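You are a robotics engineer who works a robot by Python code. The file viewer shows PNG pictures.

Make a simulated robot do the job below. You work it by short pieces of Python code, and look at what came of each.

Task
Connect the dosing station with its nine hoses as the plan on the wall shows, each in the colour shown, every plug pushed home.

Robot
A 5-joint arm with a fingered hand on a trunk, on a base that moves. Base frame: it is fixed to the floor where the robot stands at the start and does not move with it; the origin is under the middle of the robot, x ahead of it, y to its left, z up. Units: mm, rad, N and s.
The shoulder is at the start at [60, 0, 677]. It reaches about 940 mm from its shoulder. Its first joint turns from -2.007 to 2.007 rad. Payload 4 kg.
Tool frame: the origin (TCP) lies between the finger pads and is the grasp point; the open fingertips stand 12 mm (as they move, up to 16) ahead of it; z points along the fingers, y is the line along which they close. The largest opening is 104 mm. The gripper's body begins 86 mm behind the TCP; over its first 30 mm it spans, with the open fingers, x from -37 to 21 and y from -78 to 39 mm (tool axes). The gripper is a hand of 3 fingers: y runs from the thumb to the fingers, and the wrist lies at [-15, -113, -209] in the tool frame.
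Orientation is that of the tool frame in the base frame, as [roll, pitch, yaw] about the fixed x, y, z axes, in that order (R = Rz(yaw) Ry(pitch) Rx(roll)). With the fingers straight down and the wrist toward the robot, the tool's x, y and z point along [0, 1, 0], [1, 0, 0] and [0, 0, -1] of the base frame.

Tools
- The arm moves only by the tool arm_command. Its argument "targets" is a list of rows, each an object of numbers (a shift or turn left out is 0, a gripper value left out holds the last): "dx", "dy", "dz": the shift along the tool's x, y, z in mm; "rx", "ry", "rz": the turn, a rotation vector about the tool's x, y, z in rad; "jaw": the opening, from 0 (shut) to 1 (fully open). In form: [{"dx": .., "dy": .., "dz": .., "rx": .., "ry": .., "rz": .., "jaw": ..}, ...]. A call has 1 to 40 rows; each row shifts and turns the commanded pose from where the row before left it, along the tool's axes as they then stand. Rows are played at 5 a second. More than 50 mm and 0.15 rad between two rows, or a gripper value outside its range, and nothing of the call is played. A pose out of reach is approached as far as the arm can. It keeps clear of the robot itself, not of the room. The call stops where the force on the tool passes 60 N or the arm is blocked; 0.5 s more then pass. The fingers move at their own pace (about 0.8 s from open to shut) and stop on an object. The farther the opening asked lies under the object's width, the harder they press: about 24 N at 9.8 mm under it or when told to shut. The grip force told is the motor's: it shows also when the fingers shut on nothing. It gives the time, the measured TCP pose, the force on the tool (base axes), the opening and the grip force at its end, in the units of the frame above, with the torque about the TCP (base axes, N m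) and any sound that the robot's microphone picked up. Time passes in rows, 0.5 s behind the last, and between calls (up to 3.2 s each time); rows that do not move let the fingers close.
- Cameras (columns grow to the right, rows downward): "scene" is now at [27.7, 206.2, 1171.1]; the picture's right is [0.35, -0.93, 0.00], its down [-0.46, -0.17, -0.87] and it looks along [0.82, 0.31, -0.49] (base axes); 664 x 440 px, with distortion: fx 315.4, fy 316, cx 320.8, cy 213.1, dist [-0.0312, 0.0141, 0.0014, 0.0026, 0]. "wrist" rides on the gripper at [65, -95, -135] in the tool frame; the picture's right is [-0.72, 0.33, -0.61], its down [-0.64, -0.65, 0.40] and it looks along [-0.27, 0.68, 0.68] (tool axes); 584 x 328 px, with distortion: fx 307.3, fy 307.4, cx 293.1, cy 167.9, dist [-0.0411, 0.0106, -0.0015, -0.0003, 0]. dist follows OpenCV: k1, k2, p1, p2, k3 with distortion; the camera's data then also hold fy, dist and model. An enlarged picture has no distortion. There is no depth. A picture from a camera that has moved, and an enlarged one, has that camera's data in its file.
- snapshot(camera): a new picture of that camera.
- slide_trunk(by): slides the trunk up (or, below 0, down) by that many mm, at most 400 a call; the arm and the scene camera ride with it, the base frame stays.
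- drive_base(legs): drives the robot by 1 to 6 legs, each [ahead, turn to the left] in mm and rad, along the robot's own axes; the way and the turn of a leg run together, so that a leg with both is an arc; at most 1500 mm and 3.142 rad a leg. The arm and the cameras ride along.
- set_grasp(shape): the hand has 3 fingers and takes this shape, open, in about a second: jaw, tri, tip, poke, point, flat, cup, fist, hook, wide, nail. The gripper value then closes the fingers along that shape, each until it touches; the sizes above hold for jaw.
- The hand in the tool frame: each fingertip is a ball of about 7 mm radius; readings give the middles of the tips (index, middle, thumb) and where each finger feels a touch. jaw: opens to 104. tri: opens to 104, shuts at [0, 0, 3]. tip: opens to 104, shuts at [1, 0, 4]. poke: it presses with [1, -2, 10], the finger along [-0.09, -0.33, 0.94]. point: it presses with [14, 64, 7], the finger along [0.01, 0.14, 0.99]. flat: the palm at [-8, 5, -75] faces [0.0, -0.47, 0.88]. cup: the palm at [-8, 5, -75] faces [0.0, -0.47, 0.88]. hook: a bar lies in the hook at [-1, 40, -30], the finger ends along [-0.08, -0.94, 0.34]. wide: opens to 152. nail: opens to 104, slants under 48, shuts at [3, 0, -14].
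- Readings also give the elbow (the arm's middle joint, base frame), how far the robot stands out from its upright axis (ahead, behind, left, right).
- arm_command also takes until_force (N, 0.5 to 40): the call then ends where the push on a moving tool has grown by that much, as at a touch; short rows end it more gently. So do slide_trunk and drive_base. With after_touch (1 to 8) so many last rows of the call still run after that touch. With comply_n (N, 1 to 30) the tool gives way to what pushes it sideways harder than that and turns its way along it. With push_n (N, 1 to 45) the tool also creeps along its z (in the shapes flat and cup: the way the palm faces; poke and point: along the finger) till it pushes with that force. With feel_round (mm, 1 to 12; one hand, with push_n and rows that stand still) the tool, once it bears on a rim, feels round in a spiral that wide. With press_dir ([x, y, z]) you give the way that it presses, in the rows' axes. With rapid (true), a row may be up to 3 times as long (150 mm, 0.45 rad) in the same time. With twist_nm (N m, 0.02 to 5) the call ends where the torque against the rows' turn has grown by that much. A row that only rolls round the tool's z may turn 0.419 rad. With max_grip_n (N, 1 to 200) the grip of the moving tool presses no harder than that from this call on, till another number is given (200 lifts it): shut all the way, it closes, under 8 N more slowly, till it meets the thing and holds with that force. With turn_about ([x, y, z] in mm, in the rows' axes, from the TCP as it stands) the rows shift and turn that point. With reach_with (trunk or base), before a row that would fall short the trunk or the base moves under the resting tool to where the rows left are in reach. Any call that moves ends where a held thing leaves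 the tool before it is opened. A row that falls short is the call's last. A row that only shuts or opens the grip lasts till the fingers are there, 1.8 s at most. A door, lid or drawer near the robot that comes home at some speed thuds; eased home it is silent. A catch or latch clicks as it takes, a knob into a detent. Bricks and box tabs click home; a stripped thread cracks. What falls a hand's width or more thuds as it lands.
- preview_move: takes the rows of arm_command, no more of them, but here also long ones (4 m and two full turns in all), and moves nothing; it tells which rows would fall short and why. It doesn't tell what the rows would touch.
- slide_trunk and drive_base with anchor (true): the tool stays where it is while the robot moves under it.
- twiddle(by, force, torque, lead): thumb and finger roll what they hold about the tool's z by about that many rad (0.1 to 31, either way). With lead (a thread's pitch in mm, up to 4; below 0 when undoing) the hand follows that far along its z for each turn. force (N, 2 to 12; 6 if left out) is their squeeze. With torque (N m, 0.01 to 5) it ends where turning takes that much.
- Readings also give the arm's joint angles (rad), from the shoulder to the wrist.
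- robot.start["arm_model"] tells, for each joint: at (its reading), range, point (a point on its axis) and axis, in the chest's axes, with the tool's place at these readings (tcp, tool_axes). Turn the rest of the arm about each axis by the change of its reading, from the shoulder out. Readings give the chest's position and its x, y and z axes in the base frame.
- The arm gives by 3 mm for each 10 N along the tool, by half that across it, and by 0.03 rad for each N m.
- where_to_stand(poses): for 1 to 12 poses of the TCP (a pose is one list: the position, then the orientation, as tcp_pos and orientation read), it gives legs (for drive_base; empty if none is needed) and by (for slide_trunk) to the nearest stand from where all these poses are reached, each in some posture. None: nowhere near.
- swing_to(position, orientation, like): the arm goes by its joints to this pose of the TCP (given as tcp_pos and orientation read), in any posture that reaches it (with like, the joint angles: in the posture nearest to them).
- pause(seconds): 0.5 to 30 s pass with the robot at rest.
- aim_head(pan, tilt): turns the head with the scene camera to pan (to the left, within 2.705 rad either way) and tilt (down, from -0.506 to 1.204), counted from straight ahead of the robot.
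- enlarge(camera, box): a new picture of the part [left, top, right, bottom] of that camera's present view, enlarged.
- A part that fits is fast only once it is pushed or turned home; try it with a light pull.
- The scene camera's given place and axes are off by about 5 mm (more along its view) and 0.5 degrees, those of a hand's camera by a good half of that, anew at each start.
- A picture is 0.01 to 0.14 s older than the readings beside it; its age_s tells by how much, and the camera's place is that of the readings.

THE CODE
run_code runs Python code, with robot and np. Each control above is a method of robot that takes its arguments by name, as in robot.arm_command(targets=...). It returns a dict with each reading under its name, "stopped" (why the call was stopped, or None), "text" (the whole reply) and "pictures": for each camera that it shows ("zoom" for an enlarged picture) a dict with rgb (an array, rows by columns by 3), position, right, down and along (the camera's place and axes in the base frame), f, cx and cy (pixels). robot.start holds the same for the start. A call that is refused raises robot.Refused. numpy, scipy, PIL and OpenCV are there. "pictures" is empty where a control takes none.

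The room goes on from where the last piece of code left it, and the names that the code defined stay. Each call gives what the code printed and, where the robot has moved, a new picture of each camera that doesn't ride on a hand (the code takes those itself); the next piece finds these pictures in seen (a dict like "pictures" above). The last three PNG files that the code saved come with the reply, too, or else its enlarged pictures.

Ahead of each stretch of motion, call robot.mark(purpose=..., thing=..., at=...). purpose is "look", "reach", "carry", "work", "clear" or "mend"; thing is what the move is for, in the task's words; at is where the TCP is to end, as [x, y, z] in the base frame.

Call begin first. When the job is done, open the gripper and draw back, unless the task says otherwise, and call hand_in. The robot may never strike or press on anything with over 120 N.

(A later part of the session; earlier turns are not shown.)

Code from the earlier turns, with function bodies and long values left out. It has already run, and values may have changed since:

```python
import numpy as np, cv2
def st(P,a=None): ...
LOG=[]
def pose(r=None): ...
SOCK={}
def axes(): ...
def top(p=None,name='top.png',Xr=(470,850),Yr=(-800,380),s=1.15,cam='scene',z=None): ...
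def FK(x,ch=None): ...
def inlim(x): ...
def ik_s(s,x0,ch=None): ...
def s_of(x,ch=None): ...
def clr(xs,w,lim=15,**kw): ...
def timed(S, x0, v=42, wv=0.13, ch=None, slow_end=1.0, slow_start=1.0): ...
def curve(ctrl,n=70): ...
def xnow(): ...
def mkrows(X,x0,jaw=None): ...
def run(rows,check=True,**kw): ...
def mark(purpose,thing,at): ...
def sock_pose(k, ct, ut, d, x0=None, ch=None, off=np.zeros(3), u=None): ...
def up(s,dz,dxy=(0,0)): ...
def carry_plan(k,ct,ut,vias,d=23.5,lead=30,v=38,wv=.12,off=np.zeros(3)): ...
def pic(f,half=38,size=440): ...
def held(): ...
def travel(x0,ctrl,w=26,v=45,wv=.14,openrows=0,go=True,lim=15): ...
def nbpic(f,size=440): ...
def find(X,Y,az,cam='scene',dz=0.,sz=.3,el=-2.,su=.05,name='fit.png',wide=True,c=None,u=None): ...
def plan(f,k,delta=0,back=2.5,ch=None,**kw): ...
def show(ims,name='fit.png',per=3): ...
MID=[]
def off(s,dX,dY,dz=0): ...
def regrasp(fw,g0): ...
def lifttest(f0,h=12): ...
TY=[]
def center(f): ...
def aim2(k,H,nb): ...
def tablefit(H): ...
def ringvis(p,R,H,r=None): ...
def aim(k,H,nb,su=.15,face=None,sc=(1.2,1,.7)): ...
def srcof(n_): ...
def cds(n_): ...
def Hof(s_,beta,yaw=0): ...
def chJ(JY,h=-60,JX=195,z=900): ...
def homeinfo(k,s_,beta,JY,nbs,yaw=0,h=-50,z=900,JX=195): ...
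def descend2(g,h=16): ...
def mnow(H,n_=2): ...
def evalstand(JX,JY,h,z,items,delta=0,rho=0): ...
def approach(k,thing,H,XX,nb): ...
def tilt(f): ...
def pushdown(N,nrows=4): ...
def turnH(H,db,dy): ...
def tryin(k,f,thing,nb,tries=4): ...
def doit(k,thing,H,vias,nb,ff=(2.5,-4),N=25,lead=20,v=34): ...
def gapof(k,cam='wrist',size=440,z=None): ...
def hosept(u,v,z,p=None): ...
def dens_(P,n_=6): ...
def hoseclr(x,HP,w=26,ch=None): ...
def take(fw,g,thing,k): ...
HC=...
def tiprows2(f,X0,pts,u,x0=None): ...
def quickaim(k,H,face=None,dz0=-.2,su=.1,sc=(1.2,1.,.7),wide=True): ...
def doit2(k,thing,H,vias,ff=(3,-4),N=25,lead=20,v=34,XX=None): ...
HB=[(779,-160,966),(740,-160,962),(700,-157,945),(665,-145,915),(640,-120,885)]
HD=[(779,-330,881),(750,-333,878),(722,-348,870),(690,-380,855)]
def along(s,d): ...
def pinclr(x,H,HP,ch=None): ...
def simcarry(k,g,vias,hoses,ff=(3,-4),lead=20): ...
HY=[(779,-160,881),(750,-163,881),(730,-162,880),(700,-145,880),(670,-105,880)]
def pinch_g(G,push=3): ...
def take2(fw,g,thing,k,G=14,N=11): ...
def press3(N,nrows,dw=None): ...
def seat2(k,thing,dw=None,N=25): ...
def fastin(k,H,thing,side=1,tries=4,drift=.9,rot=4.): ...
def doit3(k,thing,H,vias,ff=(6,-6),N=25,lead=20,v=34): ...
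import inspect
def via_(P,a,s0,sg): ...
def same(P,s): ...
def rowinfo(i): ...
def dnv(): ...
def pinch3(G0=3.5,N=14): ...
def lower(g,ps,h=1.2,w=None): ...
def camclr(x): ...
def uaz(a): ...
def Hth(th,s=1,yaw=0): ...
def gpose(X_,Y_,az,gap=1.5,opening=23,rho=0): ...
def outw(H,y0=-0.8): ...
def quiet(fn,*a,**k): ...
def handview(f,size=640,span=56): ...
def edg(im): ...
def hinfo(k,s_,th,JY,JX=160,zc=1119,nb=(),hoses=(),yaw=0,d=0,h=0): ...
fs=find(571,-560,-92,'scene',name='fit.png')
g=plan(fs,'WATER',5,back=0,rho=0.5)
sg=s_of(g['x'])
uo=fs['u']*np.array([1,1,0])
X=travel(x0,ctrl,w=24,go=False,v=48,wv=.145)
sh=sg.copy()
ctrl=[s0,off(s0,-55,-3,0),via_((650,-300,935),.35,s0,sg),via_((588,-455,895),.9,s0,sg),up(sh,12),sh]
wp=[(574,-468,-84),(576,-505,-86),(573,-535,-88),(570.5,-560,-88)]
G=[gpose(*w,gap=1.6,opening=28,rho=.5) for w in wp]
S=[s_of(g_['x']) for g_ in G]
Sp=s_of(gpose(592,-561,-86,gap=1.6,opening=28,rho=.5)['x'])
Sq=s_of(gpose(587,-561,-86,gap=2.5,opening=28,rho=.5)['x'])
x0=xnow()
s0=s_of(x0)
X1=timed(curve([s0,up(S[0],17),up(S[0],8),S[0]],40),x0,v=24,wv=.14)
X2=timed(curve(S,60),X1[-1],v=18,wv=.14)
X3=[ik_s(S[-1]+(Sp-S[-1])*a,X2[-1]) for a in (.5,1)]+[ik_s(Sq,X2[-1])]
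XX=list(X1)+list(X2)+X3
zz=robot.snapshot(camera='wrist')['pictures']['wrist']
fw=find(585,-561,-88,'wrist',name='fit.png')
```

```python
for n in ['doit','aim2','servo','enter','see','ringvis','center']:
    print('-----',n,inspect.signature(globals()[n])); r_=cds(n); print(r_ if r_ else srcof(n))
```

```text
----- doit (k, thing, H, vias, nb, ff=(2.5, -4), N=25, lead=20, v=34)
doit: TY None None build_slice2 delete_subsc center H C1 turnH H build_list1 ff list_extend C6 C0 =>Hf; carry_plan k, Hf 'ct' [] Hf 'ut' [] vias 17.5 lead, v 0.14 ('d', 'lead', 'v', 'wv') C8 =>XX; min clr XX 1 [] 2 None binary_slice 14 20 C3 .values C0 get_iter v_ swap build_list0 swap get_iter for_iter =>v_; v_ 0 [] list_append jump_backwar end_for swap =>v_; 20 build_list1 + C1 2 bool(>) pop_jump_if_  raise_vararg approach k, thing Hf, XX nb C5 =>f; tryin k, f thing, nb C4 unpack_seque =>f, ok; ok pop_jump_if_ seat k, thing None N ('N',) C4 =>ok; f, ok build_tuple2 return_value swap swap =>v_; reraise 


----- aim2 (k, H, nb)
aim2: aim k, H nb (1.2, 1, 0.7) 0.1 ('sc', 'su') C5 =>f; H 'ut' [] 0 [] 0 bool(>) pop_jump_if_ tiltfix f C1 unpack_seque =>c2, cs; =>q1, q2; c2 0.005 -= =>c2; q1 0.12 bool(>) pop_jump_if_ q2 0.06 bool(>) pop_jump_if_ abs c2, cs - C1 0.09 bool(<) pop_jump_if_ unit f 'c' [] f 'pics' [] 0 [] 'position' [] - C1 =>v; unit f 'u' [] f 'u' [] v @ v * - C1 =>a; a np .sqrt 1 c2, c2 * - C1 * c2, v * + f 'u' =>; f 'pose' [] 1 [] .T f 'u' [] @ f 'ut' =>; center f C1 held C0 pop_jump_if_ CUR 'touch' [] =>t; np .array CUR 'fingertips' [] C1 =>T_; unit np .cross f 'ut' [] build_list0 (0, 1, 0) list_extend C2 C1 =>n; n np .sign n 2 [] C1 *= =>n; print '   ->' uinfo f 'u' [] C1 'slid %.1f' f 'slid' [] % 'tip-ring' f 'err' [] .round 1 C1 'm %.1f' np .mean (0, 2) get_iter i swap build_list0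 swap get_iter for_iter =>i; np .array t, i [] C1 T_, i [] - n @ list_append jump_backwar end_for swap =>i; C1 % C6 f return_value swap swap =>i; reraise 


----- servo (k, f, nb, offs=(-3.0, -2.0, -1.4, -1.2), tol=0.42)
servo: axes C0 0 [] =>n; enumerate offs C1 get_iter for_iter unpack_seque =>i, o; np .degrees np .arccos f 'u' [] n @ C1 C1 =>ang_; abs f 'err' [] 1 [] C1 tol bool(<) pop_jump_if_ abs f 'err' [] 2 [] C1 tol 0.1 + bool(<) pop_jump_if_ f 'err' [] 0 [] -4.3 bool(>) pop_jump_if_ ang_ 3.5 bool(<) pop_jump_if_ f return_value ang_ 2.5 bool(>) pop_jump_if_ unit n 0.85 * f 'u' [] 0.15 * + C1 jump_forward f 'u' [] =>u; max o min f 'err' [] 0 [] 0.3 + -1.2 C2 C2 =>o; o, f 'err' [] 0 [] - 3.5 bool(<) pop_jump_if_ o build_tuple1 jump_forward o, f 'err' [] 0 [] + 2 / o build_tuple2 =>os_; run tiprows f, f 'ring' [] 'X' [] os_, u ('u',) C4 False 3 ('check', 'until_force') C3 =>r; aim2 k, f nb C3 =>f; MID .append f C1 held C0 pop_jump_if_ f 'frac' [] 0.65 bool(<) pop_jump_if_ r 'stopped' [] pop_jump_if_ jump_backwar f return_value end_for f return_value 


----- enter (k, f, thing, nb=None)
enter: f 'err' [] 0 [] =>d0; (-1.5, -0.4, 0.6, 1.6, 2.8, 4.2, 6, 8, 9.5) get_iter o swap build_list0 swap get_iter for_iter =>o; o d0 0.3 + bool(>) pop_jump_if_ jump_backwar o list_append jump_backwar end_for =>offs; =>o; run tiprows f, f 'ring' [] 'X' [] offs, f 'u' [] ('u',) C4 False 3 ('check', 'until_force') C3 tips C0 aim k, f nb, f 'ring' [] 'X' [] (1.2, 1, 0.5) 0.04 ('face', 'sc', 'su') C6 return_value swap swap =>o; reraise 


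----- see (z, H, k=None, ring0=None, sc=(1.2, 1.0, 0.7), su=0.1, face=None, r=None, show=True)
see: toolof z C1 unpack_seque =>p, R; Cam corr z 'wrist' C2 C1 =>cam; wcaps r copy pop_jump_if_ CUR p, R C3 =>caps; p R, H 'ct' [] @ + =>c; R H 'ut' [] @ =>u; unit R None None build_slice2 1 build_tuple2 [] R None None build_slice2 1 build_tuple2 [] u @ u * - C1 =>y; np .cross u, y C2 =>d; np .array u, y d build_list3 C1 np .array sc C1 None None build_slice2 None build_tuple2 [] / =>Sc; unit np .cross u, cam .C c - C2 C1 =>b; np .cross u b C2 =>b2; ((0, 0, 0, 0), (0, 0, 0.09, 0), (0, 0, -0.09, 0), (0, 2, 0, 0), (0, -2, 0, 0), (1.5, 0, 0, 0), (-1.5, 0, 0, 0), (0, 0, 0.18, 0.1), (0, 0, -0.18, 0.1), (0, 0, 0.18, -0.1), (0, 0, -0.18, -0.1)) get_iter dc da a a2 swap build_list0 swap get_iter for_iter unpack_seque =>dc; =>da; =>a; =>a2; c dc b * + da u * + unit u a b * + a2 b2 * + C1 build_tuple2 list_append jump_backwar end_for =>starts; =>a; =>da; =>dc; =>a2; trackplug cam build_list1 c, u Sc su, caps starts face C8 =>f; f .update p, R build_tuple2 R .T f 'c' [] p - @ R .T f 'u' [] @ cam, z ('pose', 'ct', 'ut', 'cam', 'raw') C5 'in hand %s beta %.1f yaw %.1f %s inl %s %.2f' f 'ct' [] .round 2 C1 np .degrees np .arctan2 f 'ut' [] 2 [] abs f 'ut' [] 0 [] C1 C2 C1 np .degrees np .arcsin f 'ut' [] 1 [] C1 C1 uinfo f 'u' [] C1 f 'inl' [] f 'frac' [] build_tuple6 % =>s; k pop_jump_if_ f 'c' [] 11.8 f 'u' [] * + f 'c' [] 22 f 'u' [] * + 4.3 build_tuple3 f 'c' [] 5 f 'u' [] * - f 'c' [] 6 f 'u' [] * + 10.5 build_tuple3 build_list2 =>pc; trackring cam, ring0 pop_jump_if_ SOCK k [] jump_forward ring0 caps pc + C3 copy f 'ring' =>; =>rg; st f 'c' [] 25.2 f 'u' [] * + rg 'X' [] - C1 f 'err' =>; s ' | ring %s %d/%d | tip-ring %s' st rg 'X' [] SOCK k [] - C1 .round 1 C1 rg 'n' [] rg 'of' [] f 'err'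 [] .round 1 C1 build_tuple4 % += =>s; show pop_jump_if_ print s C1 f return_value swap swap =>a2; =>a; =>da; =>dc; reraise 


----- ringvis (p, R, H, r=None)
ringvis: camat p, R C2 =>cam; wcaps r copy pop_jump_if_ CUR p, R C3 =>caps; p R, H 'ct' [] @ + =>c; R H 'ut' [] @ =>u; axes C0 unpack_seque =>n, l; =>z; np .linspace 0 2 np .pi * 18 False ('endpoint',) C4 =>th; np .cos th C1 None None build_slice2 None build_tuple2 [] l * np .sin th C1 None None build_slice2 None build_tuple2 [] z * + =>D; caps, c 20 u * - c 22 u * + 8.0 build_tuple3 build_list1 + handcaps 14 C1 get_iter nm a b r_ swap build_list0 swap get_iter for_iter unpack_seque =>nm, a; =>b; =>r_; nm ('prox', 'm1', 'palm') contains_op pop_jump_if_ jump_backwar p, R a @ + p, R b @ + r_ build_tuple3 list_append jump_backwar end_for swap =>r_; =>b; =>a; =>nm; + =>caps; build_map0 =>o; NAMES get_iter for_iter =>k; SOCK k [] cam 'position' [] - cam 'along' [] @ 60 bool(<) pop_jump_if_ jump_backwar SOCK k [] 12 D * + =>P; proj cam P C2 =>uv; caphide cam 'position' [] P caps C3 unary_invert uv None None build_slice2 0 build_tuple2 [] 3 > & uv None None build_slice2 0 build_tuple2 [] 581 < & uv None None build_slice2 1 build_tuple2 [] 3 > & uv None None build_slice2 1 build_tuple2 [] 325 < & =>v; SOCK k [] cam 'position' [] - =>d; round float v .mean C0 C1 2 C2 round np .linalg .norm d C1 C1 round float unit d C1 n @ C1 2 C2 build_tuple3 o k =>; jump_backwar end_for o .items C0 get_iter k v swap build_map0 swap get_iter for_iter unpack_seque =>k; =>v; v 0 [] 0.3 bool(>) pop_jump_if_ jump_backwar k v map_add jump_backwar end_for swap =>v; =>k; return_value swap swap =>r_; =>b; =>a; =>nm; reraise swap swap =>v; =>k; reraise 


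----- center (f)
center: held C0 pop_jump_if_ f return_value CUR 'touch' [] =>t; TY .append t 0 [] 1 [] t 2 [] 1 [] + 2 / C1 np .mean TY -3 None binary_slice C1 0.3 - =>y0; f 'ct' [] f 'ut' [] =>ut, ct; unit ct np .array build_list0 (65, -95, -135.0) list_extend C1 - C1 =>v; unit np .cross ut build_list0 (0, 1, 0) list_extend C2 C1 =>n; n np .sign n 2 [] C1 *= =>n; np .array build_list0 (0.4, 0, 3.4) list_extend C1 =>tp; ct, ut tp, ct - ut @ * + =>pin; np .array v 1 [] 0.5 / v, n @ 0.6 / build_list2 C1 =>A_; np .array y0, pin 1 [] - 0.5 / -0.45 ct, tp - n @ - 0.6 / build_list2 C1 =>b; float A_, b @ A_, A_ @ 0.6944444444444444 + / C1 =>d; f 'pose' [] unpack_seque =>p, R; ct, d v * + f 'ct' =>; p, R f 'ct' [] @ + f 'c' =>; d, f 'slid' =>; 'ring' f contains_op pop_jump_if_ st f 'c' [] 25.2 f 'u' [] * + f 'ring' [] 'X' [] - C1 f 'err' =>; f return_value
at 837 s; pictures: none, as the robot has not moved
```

```python
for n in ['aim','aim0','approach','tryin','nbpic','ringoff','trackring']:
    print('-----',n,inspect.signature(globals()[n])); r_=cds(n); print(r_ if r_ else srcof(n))
for th in (35,42,48):
    H_=Hth(th,-1,-4)
    for d in (17.5,40):
        xs,e=sock_pose('WATER',H_['ct'],H_['ut'],d,x0=np.array([.4,.7,1.6,.2,-2.]))
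        print(th,d,ringvis(*FK(xs),H_))
```

```text
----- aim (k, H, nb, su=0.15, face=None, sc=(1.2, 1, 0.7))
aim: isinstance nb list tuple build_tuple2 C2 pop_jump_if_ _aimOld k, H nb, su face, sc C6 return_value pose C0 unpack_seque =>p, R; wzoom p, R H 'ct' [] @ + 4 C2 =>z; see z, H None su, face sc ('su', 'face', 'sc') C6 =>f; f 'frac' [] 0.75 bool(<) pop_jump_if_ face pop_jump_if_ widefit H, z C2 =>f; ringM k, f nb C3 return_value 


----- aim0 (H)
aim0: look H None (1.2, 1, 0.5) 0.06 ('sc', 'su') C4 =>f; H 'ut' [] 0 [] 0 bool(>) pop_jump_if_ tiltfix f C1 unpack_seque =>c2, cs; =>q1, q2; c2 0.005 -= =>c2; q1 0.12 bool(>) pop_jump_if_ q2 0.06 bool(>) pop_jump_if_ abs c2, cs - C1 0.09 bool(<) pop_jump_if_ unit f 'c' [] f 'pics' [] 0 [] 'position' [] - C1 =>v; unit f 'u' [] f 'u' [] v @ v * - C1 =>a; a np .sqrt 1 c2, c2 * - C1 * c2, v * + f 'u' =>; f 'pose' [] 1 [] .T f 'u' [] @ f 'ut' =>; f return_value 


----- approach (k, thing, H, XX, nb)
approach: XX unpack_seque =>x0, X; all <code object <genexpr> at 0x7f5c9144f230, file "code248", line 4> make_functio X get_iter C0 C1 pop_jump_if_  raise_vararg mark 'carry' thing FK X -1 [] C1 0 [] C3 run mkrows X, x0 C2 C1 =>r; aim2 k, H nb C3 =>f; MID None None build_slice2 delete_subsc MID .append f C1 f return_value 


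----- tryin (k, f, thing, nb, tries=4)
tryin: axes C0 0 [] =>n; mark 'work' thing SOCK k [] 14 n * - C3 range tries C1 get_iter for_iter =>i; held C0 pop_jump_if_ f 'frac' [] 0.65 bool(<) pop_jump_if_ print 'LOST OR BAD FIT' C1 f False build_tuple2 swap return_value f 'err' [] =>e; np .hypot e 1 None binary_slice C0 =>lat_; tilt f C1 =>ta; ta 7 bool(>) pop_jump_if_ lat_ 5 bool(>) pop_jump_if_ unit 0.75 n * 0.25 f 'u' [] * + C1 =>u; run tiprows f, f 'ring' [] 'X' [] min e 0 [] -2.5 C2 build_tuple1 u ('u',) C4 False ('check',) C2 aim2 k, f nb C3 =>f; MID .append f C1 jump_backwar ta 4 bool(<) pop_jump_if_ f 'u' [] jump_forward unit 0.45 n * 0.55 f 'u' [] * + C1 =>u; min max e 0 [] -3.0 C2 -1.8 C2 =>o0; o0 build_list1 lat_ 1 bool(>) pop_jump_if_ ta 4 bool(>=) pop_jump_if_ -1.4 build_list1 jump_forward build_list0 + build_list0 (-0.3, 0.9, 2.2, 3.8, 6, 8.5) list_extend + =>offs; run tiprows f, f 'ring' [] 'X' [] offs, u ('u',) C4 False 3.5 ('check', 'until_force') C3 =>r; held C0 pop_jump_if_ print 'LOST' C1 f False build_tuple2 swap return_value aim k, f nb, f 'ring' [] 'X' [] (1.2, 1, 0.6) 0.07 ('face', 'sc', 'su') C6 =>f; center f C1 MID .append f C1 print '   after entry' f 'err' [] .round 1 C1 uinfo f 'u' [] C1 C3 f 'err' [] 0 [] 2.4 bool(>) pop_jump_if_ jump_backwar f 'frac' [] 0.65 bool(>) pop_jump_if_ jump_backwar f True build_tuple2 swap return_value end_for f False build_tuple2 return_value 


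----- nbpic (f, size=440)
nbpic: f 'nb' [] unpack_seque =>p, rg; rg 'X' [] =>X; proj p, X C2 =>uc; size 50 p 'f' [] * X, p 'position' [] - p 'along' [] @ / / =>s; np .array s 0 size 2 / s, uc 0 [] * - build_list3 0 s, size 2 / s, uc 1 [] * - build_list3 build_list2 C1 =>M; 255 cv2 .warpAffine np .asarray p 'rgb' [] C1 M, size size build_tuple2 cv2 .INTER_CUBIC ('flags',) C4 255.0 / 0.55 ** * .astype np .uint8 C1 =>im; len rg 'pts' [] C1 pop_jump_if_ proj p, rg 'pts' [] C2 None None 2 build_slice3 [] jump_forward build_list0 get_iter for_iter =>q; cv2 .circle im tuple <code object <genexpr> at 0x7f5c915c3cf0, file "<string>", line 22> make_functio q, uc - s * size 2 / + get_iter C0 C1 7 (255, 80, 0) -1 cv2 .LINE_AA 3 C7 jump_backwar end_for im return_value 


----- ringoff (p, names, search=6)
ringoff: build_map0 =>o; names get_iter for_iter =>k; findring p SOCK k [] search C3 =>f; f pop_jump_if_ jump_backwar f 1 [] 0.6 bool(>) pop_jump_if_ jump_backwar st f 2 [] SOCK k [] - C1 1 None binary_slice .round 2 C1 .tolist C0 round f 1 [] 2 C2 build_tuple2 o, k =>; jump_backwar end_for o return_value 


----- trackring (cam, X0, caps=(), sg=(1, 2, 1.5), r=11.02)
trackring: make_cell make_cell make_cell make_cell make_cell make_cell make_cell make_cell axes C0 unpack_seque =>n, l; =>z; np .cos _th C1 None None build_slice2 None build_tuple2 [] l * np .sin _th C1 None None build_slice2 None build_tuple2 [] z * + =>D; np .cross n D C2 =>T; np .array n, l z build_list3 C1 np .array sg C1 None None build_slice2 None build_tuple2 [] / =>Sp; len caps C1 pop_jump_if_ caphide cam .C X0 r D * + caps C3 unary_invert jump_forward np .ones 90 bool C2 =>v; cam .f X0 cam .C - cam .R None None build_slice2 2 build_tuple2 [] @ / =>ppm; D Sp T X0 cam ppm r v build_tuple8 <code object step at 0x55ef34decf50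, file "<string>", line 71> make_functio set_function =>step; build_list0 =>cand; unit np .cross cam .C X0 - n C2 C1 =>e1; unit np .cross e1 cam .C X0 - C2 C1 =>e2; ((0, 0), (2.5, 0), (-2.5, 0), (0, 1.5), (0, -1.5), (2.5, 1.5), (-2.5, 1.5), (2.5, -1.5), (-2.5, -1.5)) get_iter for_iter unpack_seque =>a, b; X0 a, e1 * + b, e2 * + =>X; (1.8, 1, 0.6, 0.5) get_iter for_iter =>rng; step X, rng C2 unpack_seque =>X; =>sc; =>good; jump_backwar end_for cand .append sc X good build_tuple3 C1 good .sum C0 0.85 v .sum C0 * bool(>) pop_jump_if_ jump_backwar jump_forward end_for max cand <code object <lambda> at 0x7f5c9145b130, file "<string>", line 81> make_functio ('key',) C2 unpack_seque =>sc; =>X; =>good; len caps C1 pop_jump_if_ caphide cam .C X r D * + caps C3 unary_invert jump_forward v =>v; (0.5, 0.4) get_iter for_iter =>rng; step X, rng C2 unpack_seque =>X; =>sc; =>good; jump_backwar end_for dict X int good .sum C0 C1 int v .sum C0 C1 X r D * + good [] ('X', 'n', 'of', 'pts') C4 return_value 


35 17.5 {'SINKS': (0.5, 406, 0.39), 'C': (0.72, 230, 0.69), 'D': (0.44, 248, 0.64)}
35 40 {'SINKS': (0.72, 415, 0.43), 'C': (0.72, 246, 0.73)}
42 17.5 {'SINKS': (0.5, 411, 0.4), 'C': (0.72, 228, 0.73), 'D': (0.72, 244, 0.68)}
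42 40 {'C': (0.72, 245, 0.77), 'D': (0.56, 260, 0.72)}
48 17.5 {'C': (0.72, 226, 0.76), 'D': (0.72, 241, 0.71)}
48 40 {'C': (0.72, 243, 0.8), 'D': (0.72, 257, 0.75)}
at 837 s; pictures: none, as the robot has not moved
```

```python
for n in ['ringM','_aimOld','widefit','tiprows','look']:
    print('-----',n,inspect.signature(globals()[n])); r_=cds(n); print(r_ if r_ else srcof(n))
for i in list(range(44,52))+list(range(66,74))+list(range(95,104)):
    e=LOG[i];print(i,e['t'],st(np.array(e['tcp_pos'])).round(1),e['force'],e['gripper_force'],e['width'],e['joint angles'][6],str(e['stopped'])[:28],e.get('heard'))
```

```text
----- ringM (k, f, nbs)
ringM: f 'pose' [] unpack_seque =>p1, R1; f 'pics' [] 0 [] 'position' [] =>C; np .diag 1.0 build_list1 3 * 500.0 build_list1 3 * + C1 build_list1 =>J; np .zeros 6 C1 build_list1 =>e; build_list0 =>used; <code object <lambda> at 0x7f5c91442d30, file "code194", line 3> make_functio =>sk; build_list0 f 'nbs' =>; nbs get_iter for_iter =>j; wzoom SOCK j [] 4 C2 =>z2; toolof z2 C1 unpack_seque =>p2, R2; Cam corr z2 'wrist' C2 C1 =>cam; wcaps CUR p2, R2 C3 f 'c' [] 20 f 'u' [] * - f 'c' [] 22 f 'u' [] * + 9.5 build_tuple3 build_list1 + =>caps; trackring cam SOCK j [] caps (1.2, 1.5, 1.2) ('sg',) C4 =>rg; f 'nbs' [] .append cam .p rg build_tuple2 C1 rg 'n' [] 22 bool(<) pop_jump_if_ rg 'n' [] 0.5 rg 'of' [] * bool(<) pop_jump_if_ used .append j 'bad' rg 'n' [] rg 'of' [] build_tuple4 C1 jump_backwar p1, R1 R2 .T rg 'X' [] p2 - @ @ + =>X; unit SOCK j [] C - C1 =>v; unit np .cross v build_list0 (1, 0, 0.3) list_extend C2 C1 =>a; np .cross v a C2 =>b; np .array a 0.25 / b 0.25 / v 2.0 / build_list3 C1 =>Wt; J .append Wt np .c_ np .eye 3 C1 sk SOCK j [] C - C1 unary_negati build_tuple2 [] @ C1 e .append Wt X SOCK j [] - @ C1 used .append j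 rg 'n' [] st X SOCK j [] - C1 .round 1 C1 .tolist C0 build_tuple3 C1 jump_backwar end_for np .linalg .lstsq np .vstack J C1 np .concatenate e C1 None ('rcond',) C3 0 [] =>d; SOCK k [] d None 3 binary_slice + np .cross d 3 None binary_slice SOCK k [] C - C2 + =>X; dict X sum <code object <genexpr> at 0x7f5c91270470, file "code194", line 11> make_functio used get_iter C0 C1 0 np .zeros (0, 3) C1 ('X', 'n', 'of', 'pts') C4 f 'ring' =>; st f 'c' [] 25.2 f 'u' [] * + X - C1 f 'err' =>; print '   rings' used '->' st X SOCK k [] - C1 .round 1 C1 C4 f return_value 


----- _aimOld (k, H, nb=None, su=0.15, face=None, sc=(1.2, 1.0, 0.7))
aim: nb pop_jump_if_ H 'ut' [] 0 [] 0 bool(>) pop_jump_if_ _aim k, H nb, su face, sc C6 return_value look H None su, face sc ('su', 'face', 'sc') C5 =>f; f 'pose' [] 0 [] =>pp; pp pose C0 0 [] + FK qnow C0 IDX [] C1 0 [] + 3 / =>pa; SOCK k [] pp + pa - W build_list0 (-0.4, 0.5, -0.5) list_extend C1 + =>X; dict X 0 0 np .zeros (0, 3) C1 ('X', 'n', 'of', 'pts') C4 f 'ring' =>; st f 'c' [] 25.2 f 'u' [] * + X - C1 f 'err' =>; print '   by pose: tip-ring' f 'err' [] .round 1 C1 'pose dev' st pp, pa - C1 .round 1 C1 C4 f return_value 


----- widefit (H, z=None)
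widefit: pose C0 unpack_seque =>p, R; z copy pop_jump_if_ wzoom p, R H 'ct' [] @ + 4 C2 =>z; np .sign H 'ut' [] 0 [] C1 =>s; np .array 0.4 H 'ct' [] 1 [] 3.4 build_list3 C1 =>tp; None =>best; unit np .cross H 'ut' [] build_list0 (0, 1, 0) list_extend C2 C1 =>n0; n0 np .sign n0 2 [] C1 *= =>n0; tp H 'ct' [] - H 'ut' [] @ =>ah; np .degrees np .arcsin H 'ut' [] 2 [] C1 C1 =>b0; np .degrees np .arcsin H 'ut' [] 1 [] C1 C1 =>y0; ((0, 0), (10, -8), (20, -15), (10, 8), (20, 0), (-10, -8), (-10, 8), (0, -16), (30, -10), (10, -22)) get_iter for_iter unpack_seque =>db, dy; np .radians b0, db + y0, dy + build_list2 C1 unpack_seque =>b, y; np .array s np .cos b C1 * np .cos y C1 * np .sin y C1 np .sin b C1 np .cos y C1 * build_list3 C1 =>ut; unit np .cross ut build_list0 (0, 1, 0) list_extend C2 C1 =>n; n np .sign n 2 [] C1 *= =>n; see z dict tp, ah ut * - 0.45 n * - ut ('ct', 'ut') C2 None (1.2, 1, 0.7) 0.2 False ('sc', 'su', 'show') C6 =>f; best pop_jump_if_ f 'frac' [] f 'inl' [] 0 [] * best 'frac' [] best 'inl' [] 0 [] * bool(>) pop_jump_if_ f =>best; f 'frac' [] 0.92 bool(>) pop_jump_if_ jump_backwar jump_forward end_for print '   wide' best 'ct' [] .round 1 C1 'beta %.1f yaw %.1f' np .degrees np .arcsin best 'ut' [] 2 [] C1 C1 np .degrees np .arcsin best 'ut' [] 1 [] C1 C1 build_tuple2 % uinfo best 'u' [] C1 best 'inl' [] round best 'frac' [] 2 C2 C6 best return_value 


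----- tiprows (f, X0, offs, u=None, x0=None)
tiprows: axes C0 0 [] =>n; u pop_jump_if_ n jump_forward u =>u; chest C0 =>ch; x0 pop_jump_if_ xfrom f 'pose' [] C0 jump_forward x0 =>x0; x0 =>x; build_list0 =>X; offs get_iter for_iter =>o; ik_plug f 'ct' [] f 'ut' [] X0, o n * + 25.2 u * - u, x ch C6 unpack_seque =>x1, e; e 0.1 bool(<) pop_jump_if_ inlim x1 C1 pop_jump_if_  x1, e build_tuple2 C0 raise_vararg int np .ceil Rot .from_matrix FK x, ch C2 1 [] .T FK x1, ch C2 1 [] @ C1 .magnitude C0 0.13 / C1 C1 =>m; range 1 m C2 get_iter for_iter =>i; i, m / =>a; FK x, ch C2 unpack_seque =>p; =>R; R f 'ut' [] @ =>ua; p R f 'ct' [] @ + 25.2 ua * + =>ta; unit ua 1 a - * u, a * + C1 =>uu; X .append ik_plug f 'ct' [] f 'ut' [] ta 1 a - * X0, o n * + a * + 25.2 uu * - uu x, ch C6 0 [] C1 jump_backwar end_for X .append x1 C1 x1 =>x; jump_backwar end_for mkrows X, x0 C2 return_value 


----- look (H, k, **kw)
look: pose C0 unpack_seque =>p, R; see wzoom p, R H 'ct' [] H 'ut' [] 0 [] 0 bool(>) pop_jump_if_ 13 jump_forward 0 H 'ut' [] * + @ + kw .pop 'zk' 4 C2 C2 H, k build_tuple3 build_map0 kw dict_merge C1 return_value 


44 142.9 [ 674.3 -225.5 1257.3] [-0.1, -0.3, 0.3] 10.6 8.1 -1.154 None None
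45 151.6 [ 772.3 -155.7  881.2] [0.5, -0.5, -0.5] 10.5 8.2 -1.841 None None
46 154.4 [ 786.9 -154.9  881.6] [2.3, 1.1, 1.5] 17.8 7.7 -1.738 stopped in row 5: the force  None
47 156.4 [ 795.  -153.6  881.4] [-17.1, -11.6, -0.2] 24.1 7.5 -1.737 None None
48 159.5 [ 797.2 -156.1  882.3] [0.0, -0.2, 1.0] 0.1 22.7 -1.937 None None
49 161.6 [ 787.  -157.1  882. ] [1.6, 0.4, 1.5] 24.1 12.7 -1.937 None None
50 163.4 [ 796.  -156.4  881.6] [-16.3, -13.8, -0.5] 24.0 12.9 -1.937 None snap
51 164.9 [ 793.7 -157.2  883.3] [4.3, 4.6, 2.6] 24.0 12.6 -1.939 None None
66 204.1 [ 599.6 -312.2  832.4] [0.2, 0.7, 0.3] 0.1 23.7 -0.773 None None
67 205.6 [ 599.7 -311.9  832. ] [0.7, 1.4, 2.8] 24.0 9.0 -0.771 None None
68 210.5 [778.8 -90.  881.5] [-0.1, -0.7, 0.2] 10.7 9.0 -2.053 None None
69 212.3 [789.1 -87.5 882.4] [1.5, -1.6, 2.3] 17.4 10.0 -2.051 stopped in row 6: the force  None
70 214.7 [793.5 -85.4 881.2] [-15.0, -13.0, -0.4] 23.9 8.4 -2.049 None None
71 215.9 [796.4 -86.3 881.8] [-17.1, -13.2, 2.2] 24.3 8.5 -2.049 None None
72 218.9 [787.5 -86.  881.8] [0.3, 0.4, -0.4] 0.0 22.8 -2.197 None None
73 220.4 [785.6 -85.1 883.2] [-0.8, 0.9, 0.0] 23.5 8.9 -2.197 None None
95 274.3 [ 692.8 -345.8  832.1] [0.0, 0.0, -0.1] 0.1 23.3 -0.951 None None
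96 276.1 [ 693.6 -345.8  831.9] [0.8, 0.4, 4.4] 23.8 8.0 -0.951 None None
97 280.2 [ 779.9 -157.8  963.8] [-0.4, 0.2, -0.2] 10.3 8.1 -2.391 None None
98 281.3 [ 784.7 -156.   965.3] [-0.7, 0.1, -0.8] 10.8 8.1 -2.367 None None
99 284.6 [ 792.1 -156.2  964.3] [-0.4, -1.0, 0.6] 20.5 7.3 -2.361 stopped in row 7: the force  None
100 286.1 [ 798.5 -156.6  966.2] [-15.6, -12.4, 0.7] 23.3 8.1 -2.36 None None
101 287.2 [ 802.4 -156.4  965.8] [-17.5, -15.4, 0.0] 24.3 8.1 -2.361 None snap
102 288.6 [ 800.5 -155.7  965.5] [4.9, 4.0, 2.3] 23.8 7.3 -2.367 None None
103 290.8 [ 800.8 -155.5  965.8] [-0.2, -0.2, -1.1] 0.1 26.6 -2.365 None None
at 837 s; pictures: none, as the robot has not moved
```

```python
for th,yw in ((38,-4),(41,-7),(45,-11),(44,-7),(48,-11)):
    hinfo('WATER',-1,th,-187,h=22,hoses=(HB,HY),yaw=yw)
g=plan(fw,'WATER',4.5,back=0,rho=0.5)
print(g['ut'],g['ct'])
vias=[((590,-520,872),.1),((625,-360,915),.55),((690,-235,924),.95)]
Xs=simcarry('WATER',g,vias,[HB,HY,HC,HD],ff=(3,-7),lead=25)
```

```text
WATER -1 th 38 JY -187 [ 0.36  0.71  1.63  0.33 -2.04] True roll 44.0 {'plug 4': (17.9, 'prox'), 'plug 2': (5.1, 'palm'), 'unit': (11.5, 'tprox')} [(-21.9, 'palm'), (19.2, 'prox')]
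WATER -1 th 41 JY -187 [ 0.36  0.71  1.64  0.33 -2.12] True roll 47.0 {'plug 4': (17.8, 'prox'), 'plug 2': (9.1, 'palm'), 'unit': (10.8, 'tprox')} [(-23.7, 'palm'), (18.2, 'prox')]
WATER -1 th 45 JY -187 [ 0.36  0.7   1.65  0.33 -2.23] True roll 50.0 {'plug 4': (18.8, 'prox'), 'plug 2': (14.0, 'palm'), 'unit': (9.8, 'tprox')} [(-27.1, 'palm'), (17.7, 'prox')]
WATER -1 th 44 JY -187 [ 0.36  0.7   1.68  0.27 -2.16] True roll 48.0 {'plug 4': (16.9, 'prox'), 'plug 2': (12.6, 'palm'), 'unit': (11.7, 'tprox')} [(-26.6, 'palm'), (16.9, 'prox')]
WATER -1 th 48 JY -187 [ 0.36  0.69  1.69  0.27 -2.28] True roll 52.0 {'plug 4': (18.5, 'prox'), 'plug 2': (17.4, 'palm'), 'unit': (10.6, 'tprox')} [(-26.4, 'palm'), (16.7, 'prox')]
grasp [ 1.077  0.784  2.09  -0.658 -0.95 ] s -1.0 beta 40.8 True {'table': (-0.0, 'ttip', 0)} | home [ 0.363  0.7    1.682  0.211 -2.018] True roll 44.0 {'unit': (-1.4, 'ttip', 0), 'plug 4': (15.2, 'prox', 0), 'plug 2': (3.7, 'palm', 0)}
[-0.757 -0.     0.653] [ 0.741 -0.009  3.974]
rows 19 ok True {}
   hand (-23.6, 'palm') plug 55.0
   hand (17.5, 'prox') plug 51.3
   hand (50.2, 'tip') plug 46.4
   hand (62.3, 'prox') plug 64.3
at 837 s; pictures: none, as the robot has not moved
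```

```python
def pinch3(G0=3.5,N=14,G=200):
    run([dict(jaw=0.0)],False,max_grip_n=G0)
    run([{},{},{}],False,push_n=N,press_dir=dnv(),max_grip_n=G0)
    return run([{},{}],False,push_n=N,press_dir=dnv(),max_grip_n=G)
g=plan(fw,'WATER',5.5,back=0,rho=0.5);g=regrasp(fw,g)
x0=xnow();sg=s_of(g['x'])
mark('reach','orange hose, right plug',sg[:3])
run(mkrows([ik_s(up(sg,2.0),x0)],x0),False)
quiet(pinch3,G=24)
for i in (4,3,2,1): print(rowinfo(len(LOG)-i))
f0=tablefit(dict(ct=g['ct'],ut=g['ut']));print(outw(f0))
mark('carry','orange hose, right plug',SOCK['WATER']-30*axes()[0])
H1,m=lifttest(f0);print(rowinfo(len(LOG)-1));print(outw(H1))
show([pic(f0),H1['im']])
```

```text
grasp [ 1.075  0.79   2.098 -0.691 -0.977] s -1.0 beta 42.4 True {'table': (-0.1, 'ttip', 0)} | home [ 0.363  0.695  1.702  0.175 -2.042] True roll 45.0 {'unit': (-1.4, 'ttip', 0), 'plug 4': (14.6, 'prox', 0), 'plug 2': (5.6, 'palm', 0)}
t 837.7 stop None tcp [807.0, -9.7, 835.5] st [ 580.8 -560.4  835.5] ori [3.13, 0.738, 2.354] F [-0.5, -0.2, -0.2] M [0.0, -0.03, -0.03] w 26.0 gf 0.1 q [ 1.079  0.78   2.107 -0.689 -0.977] chest [218.7, -80.9, 1119.0]
320 t838 z835.5 th-42 rho0.5 Fz-0.2 G0 w26.0 tiph 11.3 12.3 y 21.4 -21.2 touchh ['-', '-']
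321 t839 z835.5 th-42 rho0.5 Fz0.7 G3 w9.8 tiph 10.8 11.3 y 11.6 -16.2 touchh ['9.4', '10.2']
322 t840 z831.7 th-42 rho0.7 Fz9.1 G3 w10.9 tiph 7.1 9.3 y 11.6 -16.1 touchh ['6.2', '9.3']
323 t841 z831.3 th-43 rho1.0 Fz13.9 G24 w8.5 tiph 6.7 9.9 y 11.6 -13.1 touchh ['4.5', '8.4']
plug [ 578.3 -559.3  829.6] az -88.7 el -1.3 [86] 0.93 shift [-3.   3.7 -0.1]
   ct [ 3.9 -2.8 -1.3] beta 44.0 yaw -0.6 ahead 5.8 outward -0.91
out 0.27 ahead -2.78 beta 44.0 yaw -0.6
t 841.8 stop None tcp [807.2, -10.2, 841.8] st [ 580.6 -560.9  841.8] ori [3.13, 0.737, 2.355] F [0.3, -0.1, 0.8] M [0.0, 0.0, 0.01] w 7.6 gf 24.1 q [ 1.079  0.764  2.11  -0.679 -0.977] chest [219.8, -82.4, 1119.1]
  > touch: [[1.1, 7.3, 4.6], -, [-1.4, -8.8, 3.7]]
in hand [ 4.59 -3.57 -0.97] beta 43.1 yaw -0.0 az -88.2 el -0.7 inl [90] 0.98
   m [0.7 1.8] axis-tp -0.33 gf 24.1
324 t842 z841.8 th-42 rho0.5 Fz0.8 G24 w7.6 tiph 17.1 20.5 y 11.6 -13.1 touchh ['16.4', '18.6']
out 1.39 ahead -1.94 beta 43.1 yaw -0.0
at 842 s; pictures: scene, fit.png
```

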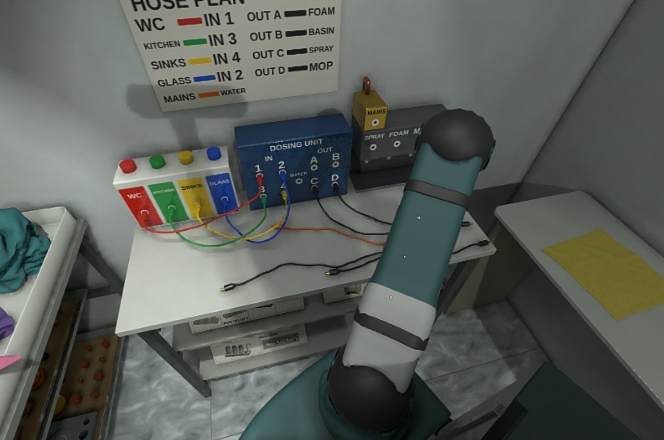

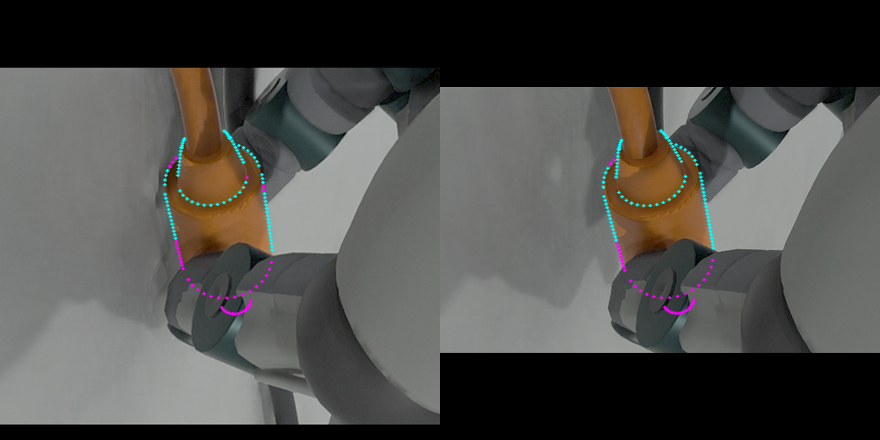

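```python
for i in (42,43,44,66,67,68,95,96,97,107,108,109): 
    try: print(rowinfo(i),LOG[i]['fingertips'][0],LOG[i]['fingertips'][2],LOG[i].get('touch'))
    except Exception as e: print(i,e)
print(LOG[-1]['fingertips'],LOG[-3]['fingertips'],LOG[-3]['touch'])
```

```text
42 t138 z833.1 th-28 rho0.2 Fz4.9 G11 w8.8 tiph 7.3 9.4 y 10.7 -14.9 touchh ['5.9', '7.2'] [-0.7, 10.7, 5.5] [-0.5, -14.9, 2.9] [[1.3, 9.2, 6.0], None, [1.6, -8.7, 4.3]]
43 t139 z833.1 th-28 rho0.2 Fz2.8 G24 w7.7 tiph 7.2 9.5 y 11.3 -14.3 touchh ['6.8', '8.0'] [0.6, 11.3, 5.0] [0.2, -14.3, 2.4] [[0.6, 7.7, 5.4], None, [1.1, -9.4, 3.7]]
44 t143 z1257.3 th-52 rho-1.4 Fz0.3 G11 w8.1 tiph 432.2 433.1 y 11.3 -12.8 touchh ['433.2', '432.7'] [0.6, 11.3, 5.0] [2.0, -12.8, 2.7] [[0.3, 7.2, 3.9], None, [2.2, -8.6, 3.0]]
66 t204 z832.4 th-30 rho0.1 Fz0.3 G0 w23.7 tiph 8.9 8.7 y 20.2 -21.5 touchh ['-', '-1.1'] [-0.7, 20.2, 3.0] [-0.3, -21.5, 2.9] [None, None, [3.8, -22.9, 11.9]]
67 t206 z832.0 th-31 rho0.2 Fz2.8 G24 w9.0 tiph 7.0 8.7 y 12.7 -13.9 touchh ['6.2', '8.0'] [1.2, 12.7, 3.7] [-0.1, -13.9, 2.4] [[0.0, 8.6, 5.3], None, [-0.5, -8.0, 3.4]]
68 t210 z881.5 th-35 rho-44.9 Fz0.2 G11 w9.0 tiph 47.8 68.0 y 12.1 -13.4 touchh ['51.1', '64.0'] [1.9, 12.1, 5.3] [0.1, -13.4, 2.8] [[1.0, 8.5, 4.7], None, [0.9, -8.3, 2.9]]
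95 t274 z832.1 th-40 rho0.2 Fz-0.1 G0 w23.3 tiph 7.4 8.1 y 17.5 -19.2 touchh ['-', '-'] [0.5, 17.5, 4.1] [0.5, -19.2, 3.1] None
96 t276 z831.9 th-40 rho0.1 Fz4.4 G24 w8.0 tiph 6.8 9.6 y 12.0 -12.8 touchh ['4.8', '8.2'] [0.7, 12.0, 4.4] [-1.6, -12.8, 2.7] [[1.9, 9.4, 6.1], None, [-0.3, -7.7, 3.4]]
97 t280 z963.8 th-49 rho-56.4 Fz-0.2 G10 w8.1 tiph 130.6 152.9 y 12.0 -13.7 touchh ['134.4', '148.1'] [0.7, 12.0, 4.4] [-0.3, -13.7, 3.2] [[0.1, 7.9, 4.2], None, [0.0, -8.0, 3.0]]
107 t306 z831.4 th-32 rho0.2 Fz0.4 G0 w26.5 tiph 7.1 7.2 y 19.7 -20.7 touchh ['-', '-1.4'] [-0.2, 19.7, 3.8] [0.5, -20.7, 3.1] [None, None, [2.6, -25.2, 11.9]]
108 t307 z831.8 th-32 rho0.3 Fz2.6 G24 w9.6 tiph 6.4 8.1 y 12.0 -14.2 touchh ['3.6', '7.5'] [-0.4, 12.0, 5.2] [-0.1, -14.2, 2.8] [[2.0, 11.2, 7.0], None, [-0.6, -8.5, 3.9]]
109 t312 z966.0 th-28 rho-55.6 Fz0.1 G10 w9.2 tiph 132.6 153.7 y 11.9 -12.9 touchh ['134.9', '148.8'] [0.6, 11.9, 4.3] [0.2, -12.9, 3.2] [[1.0, 8.6, 5.0], None, [1.1, -8.0, 4.5]]
[[1.1, 11.6, 3.7], [-8.3, -1.9, -58.2], [-2.5, -13.1, 2.2]] [[1.1, 11.6, 3.7], [-8.4, -2.8, -52.7], [-1.8, -16.1, 2.9]] [[1.0, 6.1, 4.9], None, [-2.5, -10.5, 3.6]]
at 842 s; pictures: none, as the robot has not moved
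```

```python
thing='orange hose, right plug';k='WATER';nb=['C','D']
del TY[:];center(H1);print(H1['ct'],H1['ut'])
Hf=turnH(H1,3,-4)
x0,X=carry_plan(k,Hf['ct'],Hf['ut'],vias,d=17.5,lead=25,v=36,wv=.14)
assert all(inlim(x) for x in X)
mark('carry',thing,FK(X[-1])[0])
r=run(mkrows(X,x0),False,max_grip_n=11)
ok=False
if held():
    f=aim2(k,Hf,nb);del MID[:];MID.append(f);print(outw(f))
    if f['frac']>.75 and f['ring']['n']>30:
        f,ok=tryin(k,f,thing,nb,tries=3)
        if ok: ok=seat2(k,thing,None,N=25)
    show([pic(f_) for f_ in MID[-3:]]+[nbpic({'nb':q}) for q in MID[0]['nbs']])
print(ok)
```

```text
[ 3.726 -2.261  0.948] [-0.731 -0.001  0.683]
rows 19 lim True path {'table': (12.1, 'ttip', 0), 'unit': (15.1, 'ttip', 18)} pin gap 4.3 home {'unit': (-2.4, 'ttip', 0), 'plug 4': (12.9, 'prox', 0), 'plug 2': (11.0, 'palm', 0)} roll 48.0 q [ 0.358  0.697  1.71   0.173 -2.149]
t 845.8 stop None tcp [709.2, 389.5, 922.5] st [ 783.3 -202.7  922.5] ori [-2.162, 0.463, -1.693] F [-3.5, -2.7, 1.0] M [0.07, -0.08, 0.18] w 7.0 gf 11.4 q [ 0.358  0.654  1.792  0.133 -2.152] chest [219.3, -82.4, 1119.2]
  > touch: [[1.9, 5.4, 4.4], -, [-1.1, -9.6, 3.5]]
in hand [ 4.62 -3.44  1.83] beta 42.5 yaw 1.9 az 6.9 el -1.5 inl [93] 1.00
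   rings [('C', 54, [-0.2, -1.3, -0.1]), ('D', 53, [-0.5, -1.0, 0.2])] -> [-0.1 -1.2 -0.2]
   -> az 6.9 el -1.5 slid 0.6 tip-ring [-3.8  2.6  0.2] m 0.4
out 3.43 ahead -0.23 beta 42.5 yaw 1.9
t 848.3 stop None tcp [712.0, 389.6, 922.1] st [ 785.4 -204.6  922.1] ori [-2.204, 0.511, -1.799] F [-4.1, -1.4, 0.2] M [0.07, -0.13, 0.22] w 7.4 gf 11.2 q [ 0.356  0.654  1.791  0.113 -2.051] chest [218.3, -80.7, 1119.2]
  > touch: [[1.4, 6.0, 6.0], -, [-1.4, -10.5, 3.9]]
in hand [ 3.66 -2.89  2.27] beta 41.0 yaw 0.6 az 2.3 el 1.5 inl [90] 0.97
   rings [('C', 55, [-0.4, 1.2, 0.5]), ('D', 50, [-0.2, 1.2, 0.4])] -> [-0.1  1.1  0.2]
   -> az 2.3 el 1.5 slid 0.0 tip-ring [-3.6  0.9  1.8] m 1.6
t 851.8 stop stopped in row 5: the force on the tool changed by as much as was asked; the commanded pose now lies on the row's line, as far along as the tool got tcp [712.1, 389.4, 918.7] st [ 785.4 -204.8  918.7] ori [-2.195, 0.51, -1.79] F [-2.7, -3.0, 1.3] M [0.07, -0.1, 0.16] w 7.6 gf 11.2 q [ 0.356  0.667  1.785  0.105 -2.054] chest [218.3, -80.8, 1119.1]
  > touch: [[0.8, 6.5, 5.4], -, [-1.4, -10.0, 4.3]]
in hand [ 3.56 -2.97  2.36] beta 40.0 yaw 0.7 az 3.3 el 2.4 inl [90] 0.98
   rings [('C', 57, [-0.6, 0.0, 0.3]), ('D', 50, [-0.7, 0.2, 0.3])] -> [-0.3 -0.   0. ]
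   after entry [-1.5  1.4 -1. ] az 3.3 el 2.4
t 853.5 stop stopped in row 6: the force on the tool changed by as much as was asked; the commanded pose now lies on the row's line, as far along as the tool got tcp [714.5, 391.8, 921.7] st [ 788.7 -204.7  921.7] ori [-2.226, 0.505, -1.833] F [-2.6, -3.4, 0.4] M [0.13, -0.12, 0.21] w 7.2 gf 11.0 q [ 0.358  0.67   1.754  0.15  -2.023] chest [218.3, -80.9, 1119.2]
  > touch: [[0.1, 5.6, 5.4], -, [-2.8, -9.8, 4.5]]
in hand [ 3.26 -3.17  2.38] beta 40.9 yaw 1.1 az 1.2 el 0.3 inl [94] 0.99
   rings [('C', 60, [0.6, 0.0, 0.1]), ('D', 52, [0.5, 0.5, 0.1])] -> [ 0.7  0.1 -0.1]
   after entry [ 2.  -0.4  0.1] az 1.2 el 0.3
False
at 854 s; pictures: scene, fit.png
```

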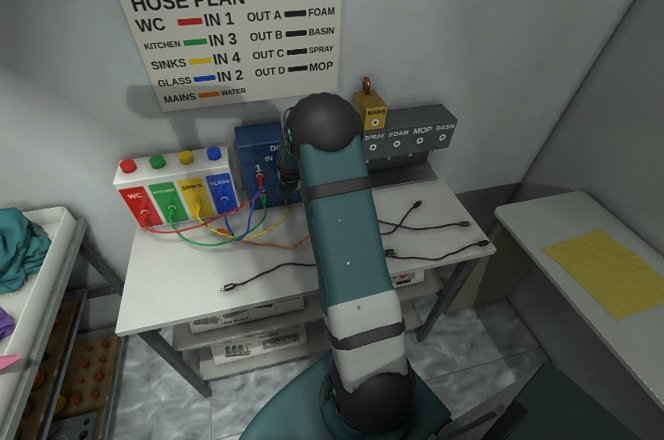

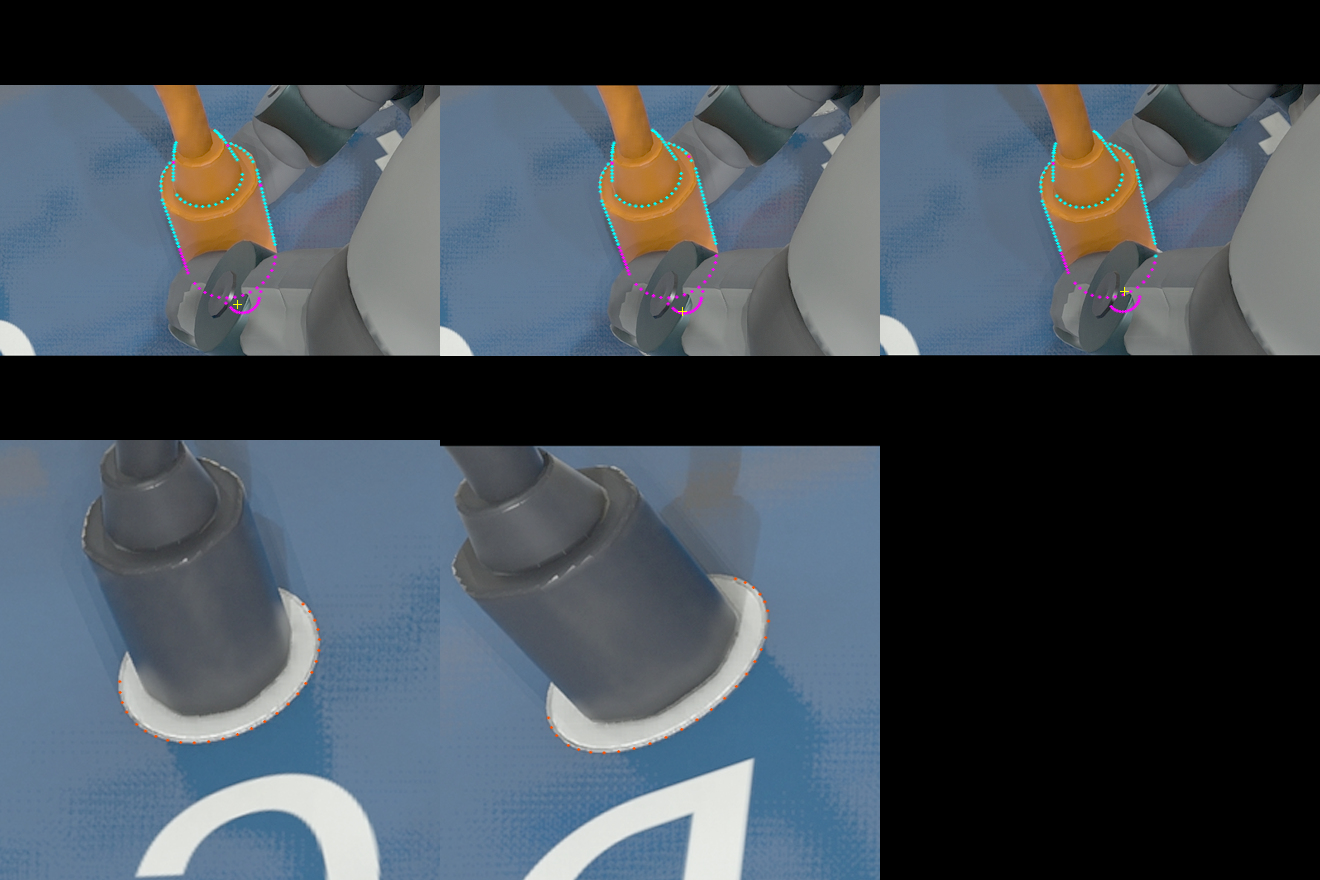

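```python
xa=st(pose()[0])[0]
mark('work',thing,SOCK[k]-12*axes()[0])
r=press3(12,4)
xb=st(pose()[0])[0];print('advance',xb-xa)
if held() and xb-xa>3.2:
    ok=seat2(k,thing,None,N=29)
    print(ok)
else:
    f=aim(k,f,nb,face=f['ring']['X'],sc=(1.2,1,.6),su=.07);center(f);print(f['err']);show([pic(f)])
```

```text
t 854.7 stop None tcp [716.2, 392.8, 921.4] st [ 790.7 -205.1  921.4] ori [-2.227, 0.502, -1.836] F [-6.7, -5.7, 1.8] M [0.13, -0.14, 0.23] w 6.1 gf 24.1 q [ 0.36   0.675  1.742  0.161 -2.021] chest [218.1, -82.6, 1118.1]
  > mean force: [-5.33, -5.12, 2.63]
  > touch: [[1.5, 6.5, 4.7], -, [-2.6, -9.9, 3.9]]
   tips [1.7, 9.8, 4.3] [-4.1, -14.0, 3.1] mid [-8.4, -1.9, -59.3]
advance 1.9231291315512635
in hand [ 3.53 -2.82  2.25] beta 39.9 yaw 2.3 az 2.7 el 0.1 inl [93] 0.99
   rings [('C', 56, [-0.5, 1.1, -0.4]), ('D', 49, [-0.2, 1.2, -0.7])] -> [-0.2  1.1 -0.6]
[ 2.627 -0.341  0.831]
at 855 s; pictures: scene, fit.png
```

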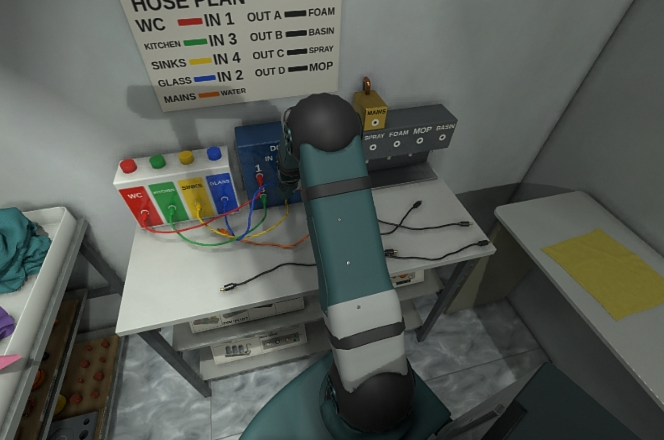

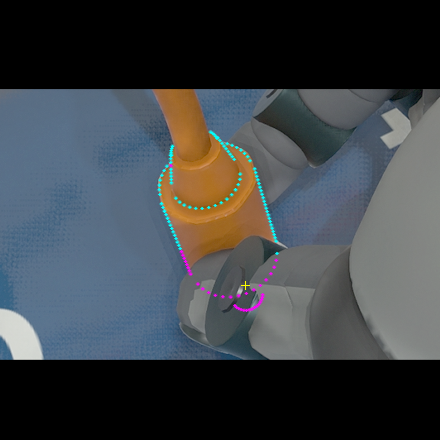

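```python
ok=seat2(k,thing,None,N=28)
print(ok)
if not ok and held():
    f=aim(k,f,nb,face=f['ring']['X'],sc=(1.2,1,.6),su=.07);center(f);print(f['err']);show([pic(f)])
```

```text
t 856.5 stop None tcp [722.1, 399.9, 921.5] st [ 799.8 -204.   921.5] ori [-2.226, 0.5, -1.831] F [-20.2, -12.4, 4.1] M [0.21, -0.32, 0.27] w 6.1 gf 24.3 q [ 0.358  0.702  1.695  0.185 -2.023] chest [216.5, -82.8, 1119.3]
  > mean force: [-14.2, -10.39, 4.17]
  > touch: [[0.9, 5.8, 5.1], -, [-1.2, -11.4, 5.3]]
  > heard: snap
   tips [1.7, 9.8, 4.3] [-0.4, -13.6, 2.9] mid [-8.4, -1.9, -59.3]
t 857.9 stop None tcp [719.0, 396.9, 921.9] st [ 795.5 -204.1  921.9] ori [-2.225, 0.507, -1.833] F [3.8, 4.4, 0.4] M [0.12, -0.13, 0.21] w 5.6 gf 23.8 q [ 0.36   0.681  1.73   0.161 -2.023] chest [219.7, -79.8, 1118.2]
  > mean force: [-2.42, -0.04, 1.81]
  > touch: [[1.3, 6.2, 3.1], -, [-4.3, -9.4, 4.2]]
   tips [1.7, 9.8, 4.3] [-4.7, -14.0, 3.2] mid [-8.4, -1.9, -59.3]
    pull 5.8
t 859.6 stop None tcp [718.2, 397.5, 921.9] st [ 795.3 -203.1  921.9] ori [-2.222, 0.505, -1.831] F [-3.7, -1.6, 0.3] M [0.08, -0.12, 0.14] w 28.6 gf 0.1 q [ 0.356  0.679  1.735  0.155 -2.025] chest [218.5, -81.5, 1118.8]
  > mean force: [-1.48, -1.04, 0.54]
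True
at 860 s; pictures: scene
```

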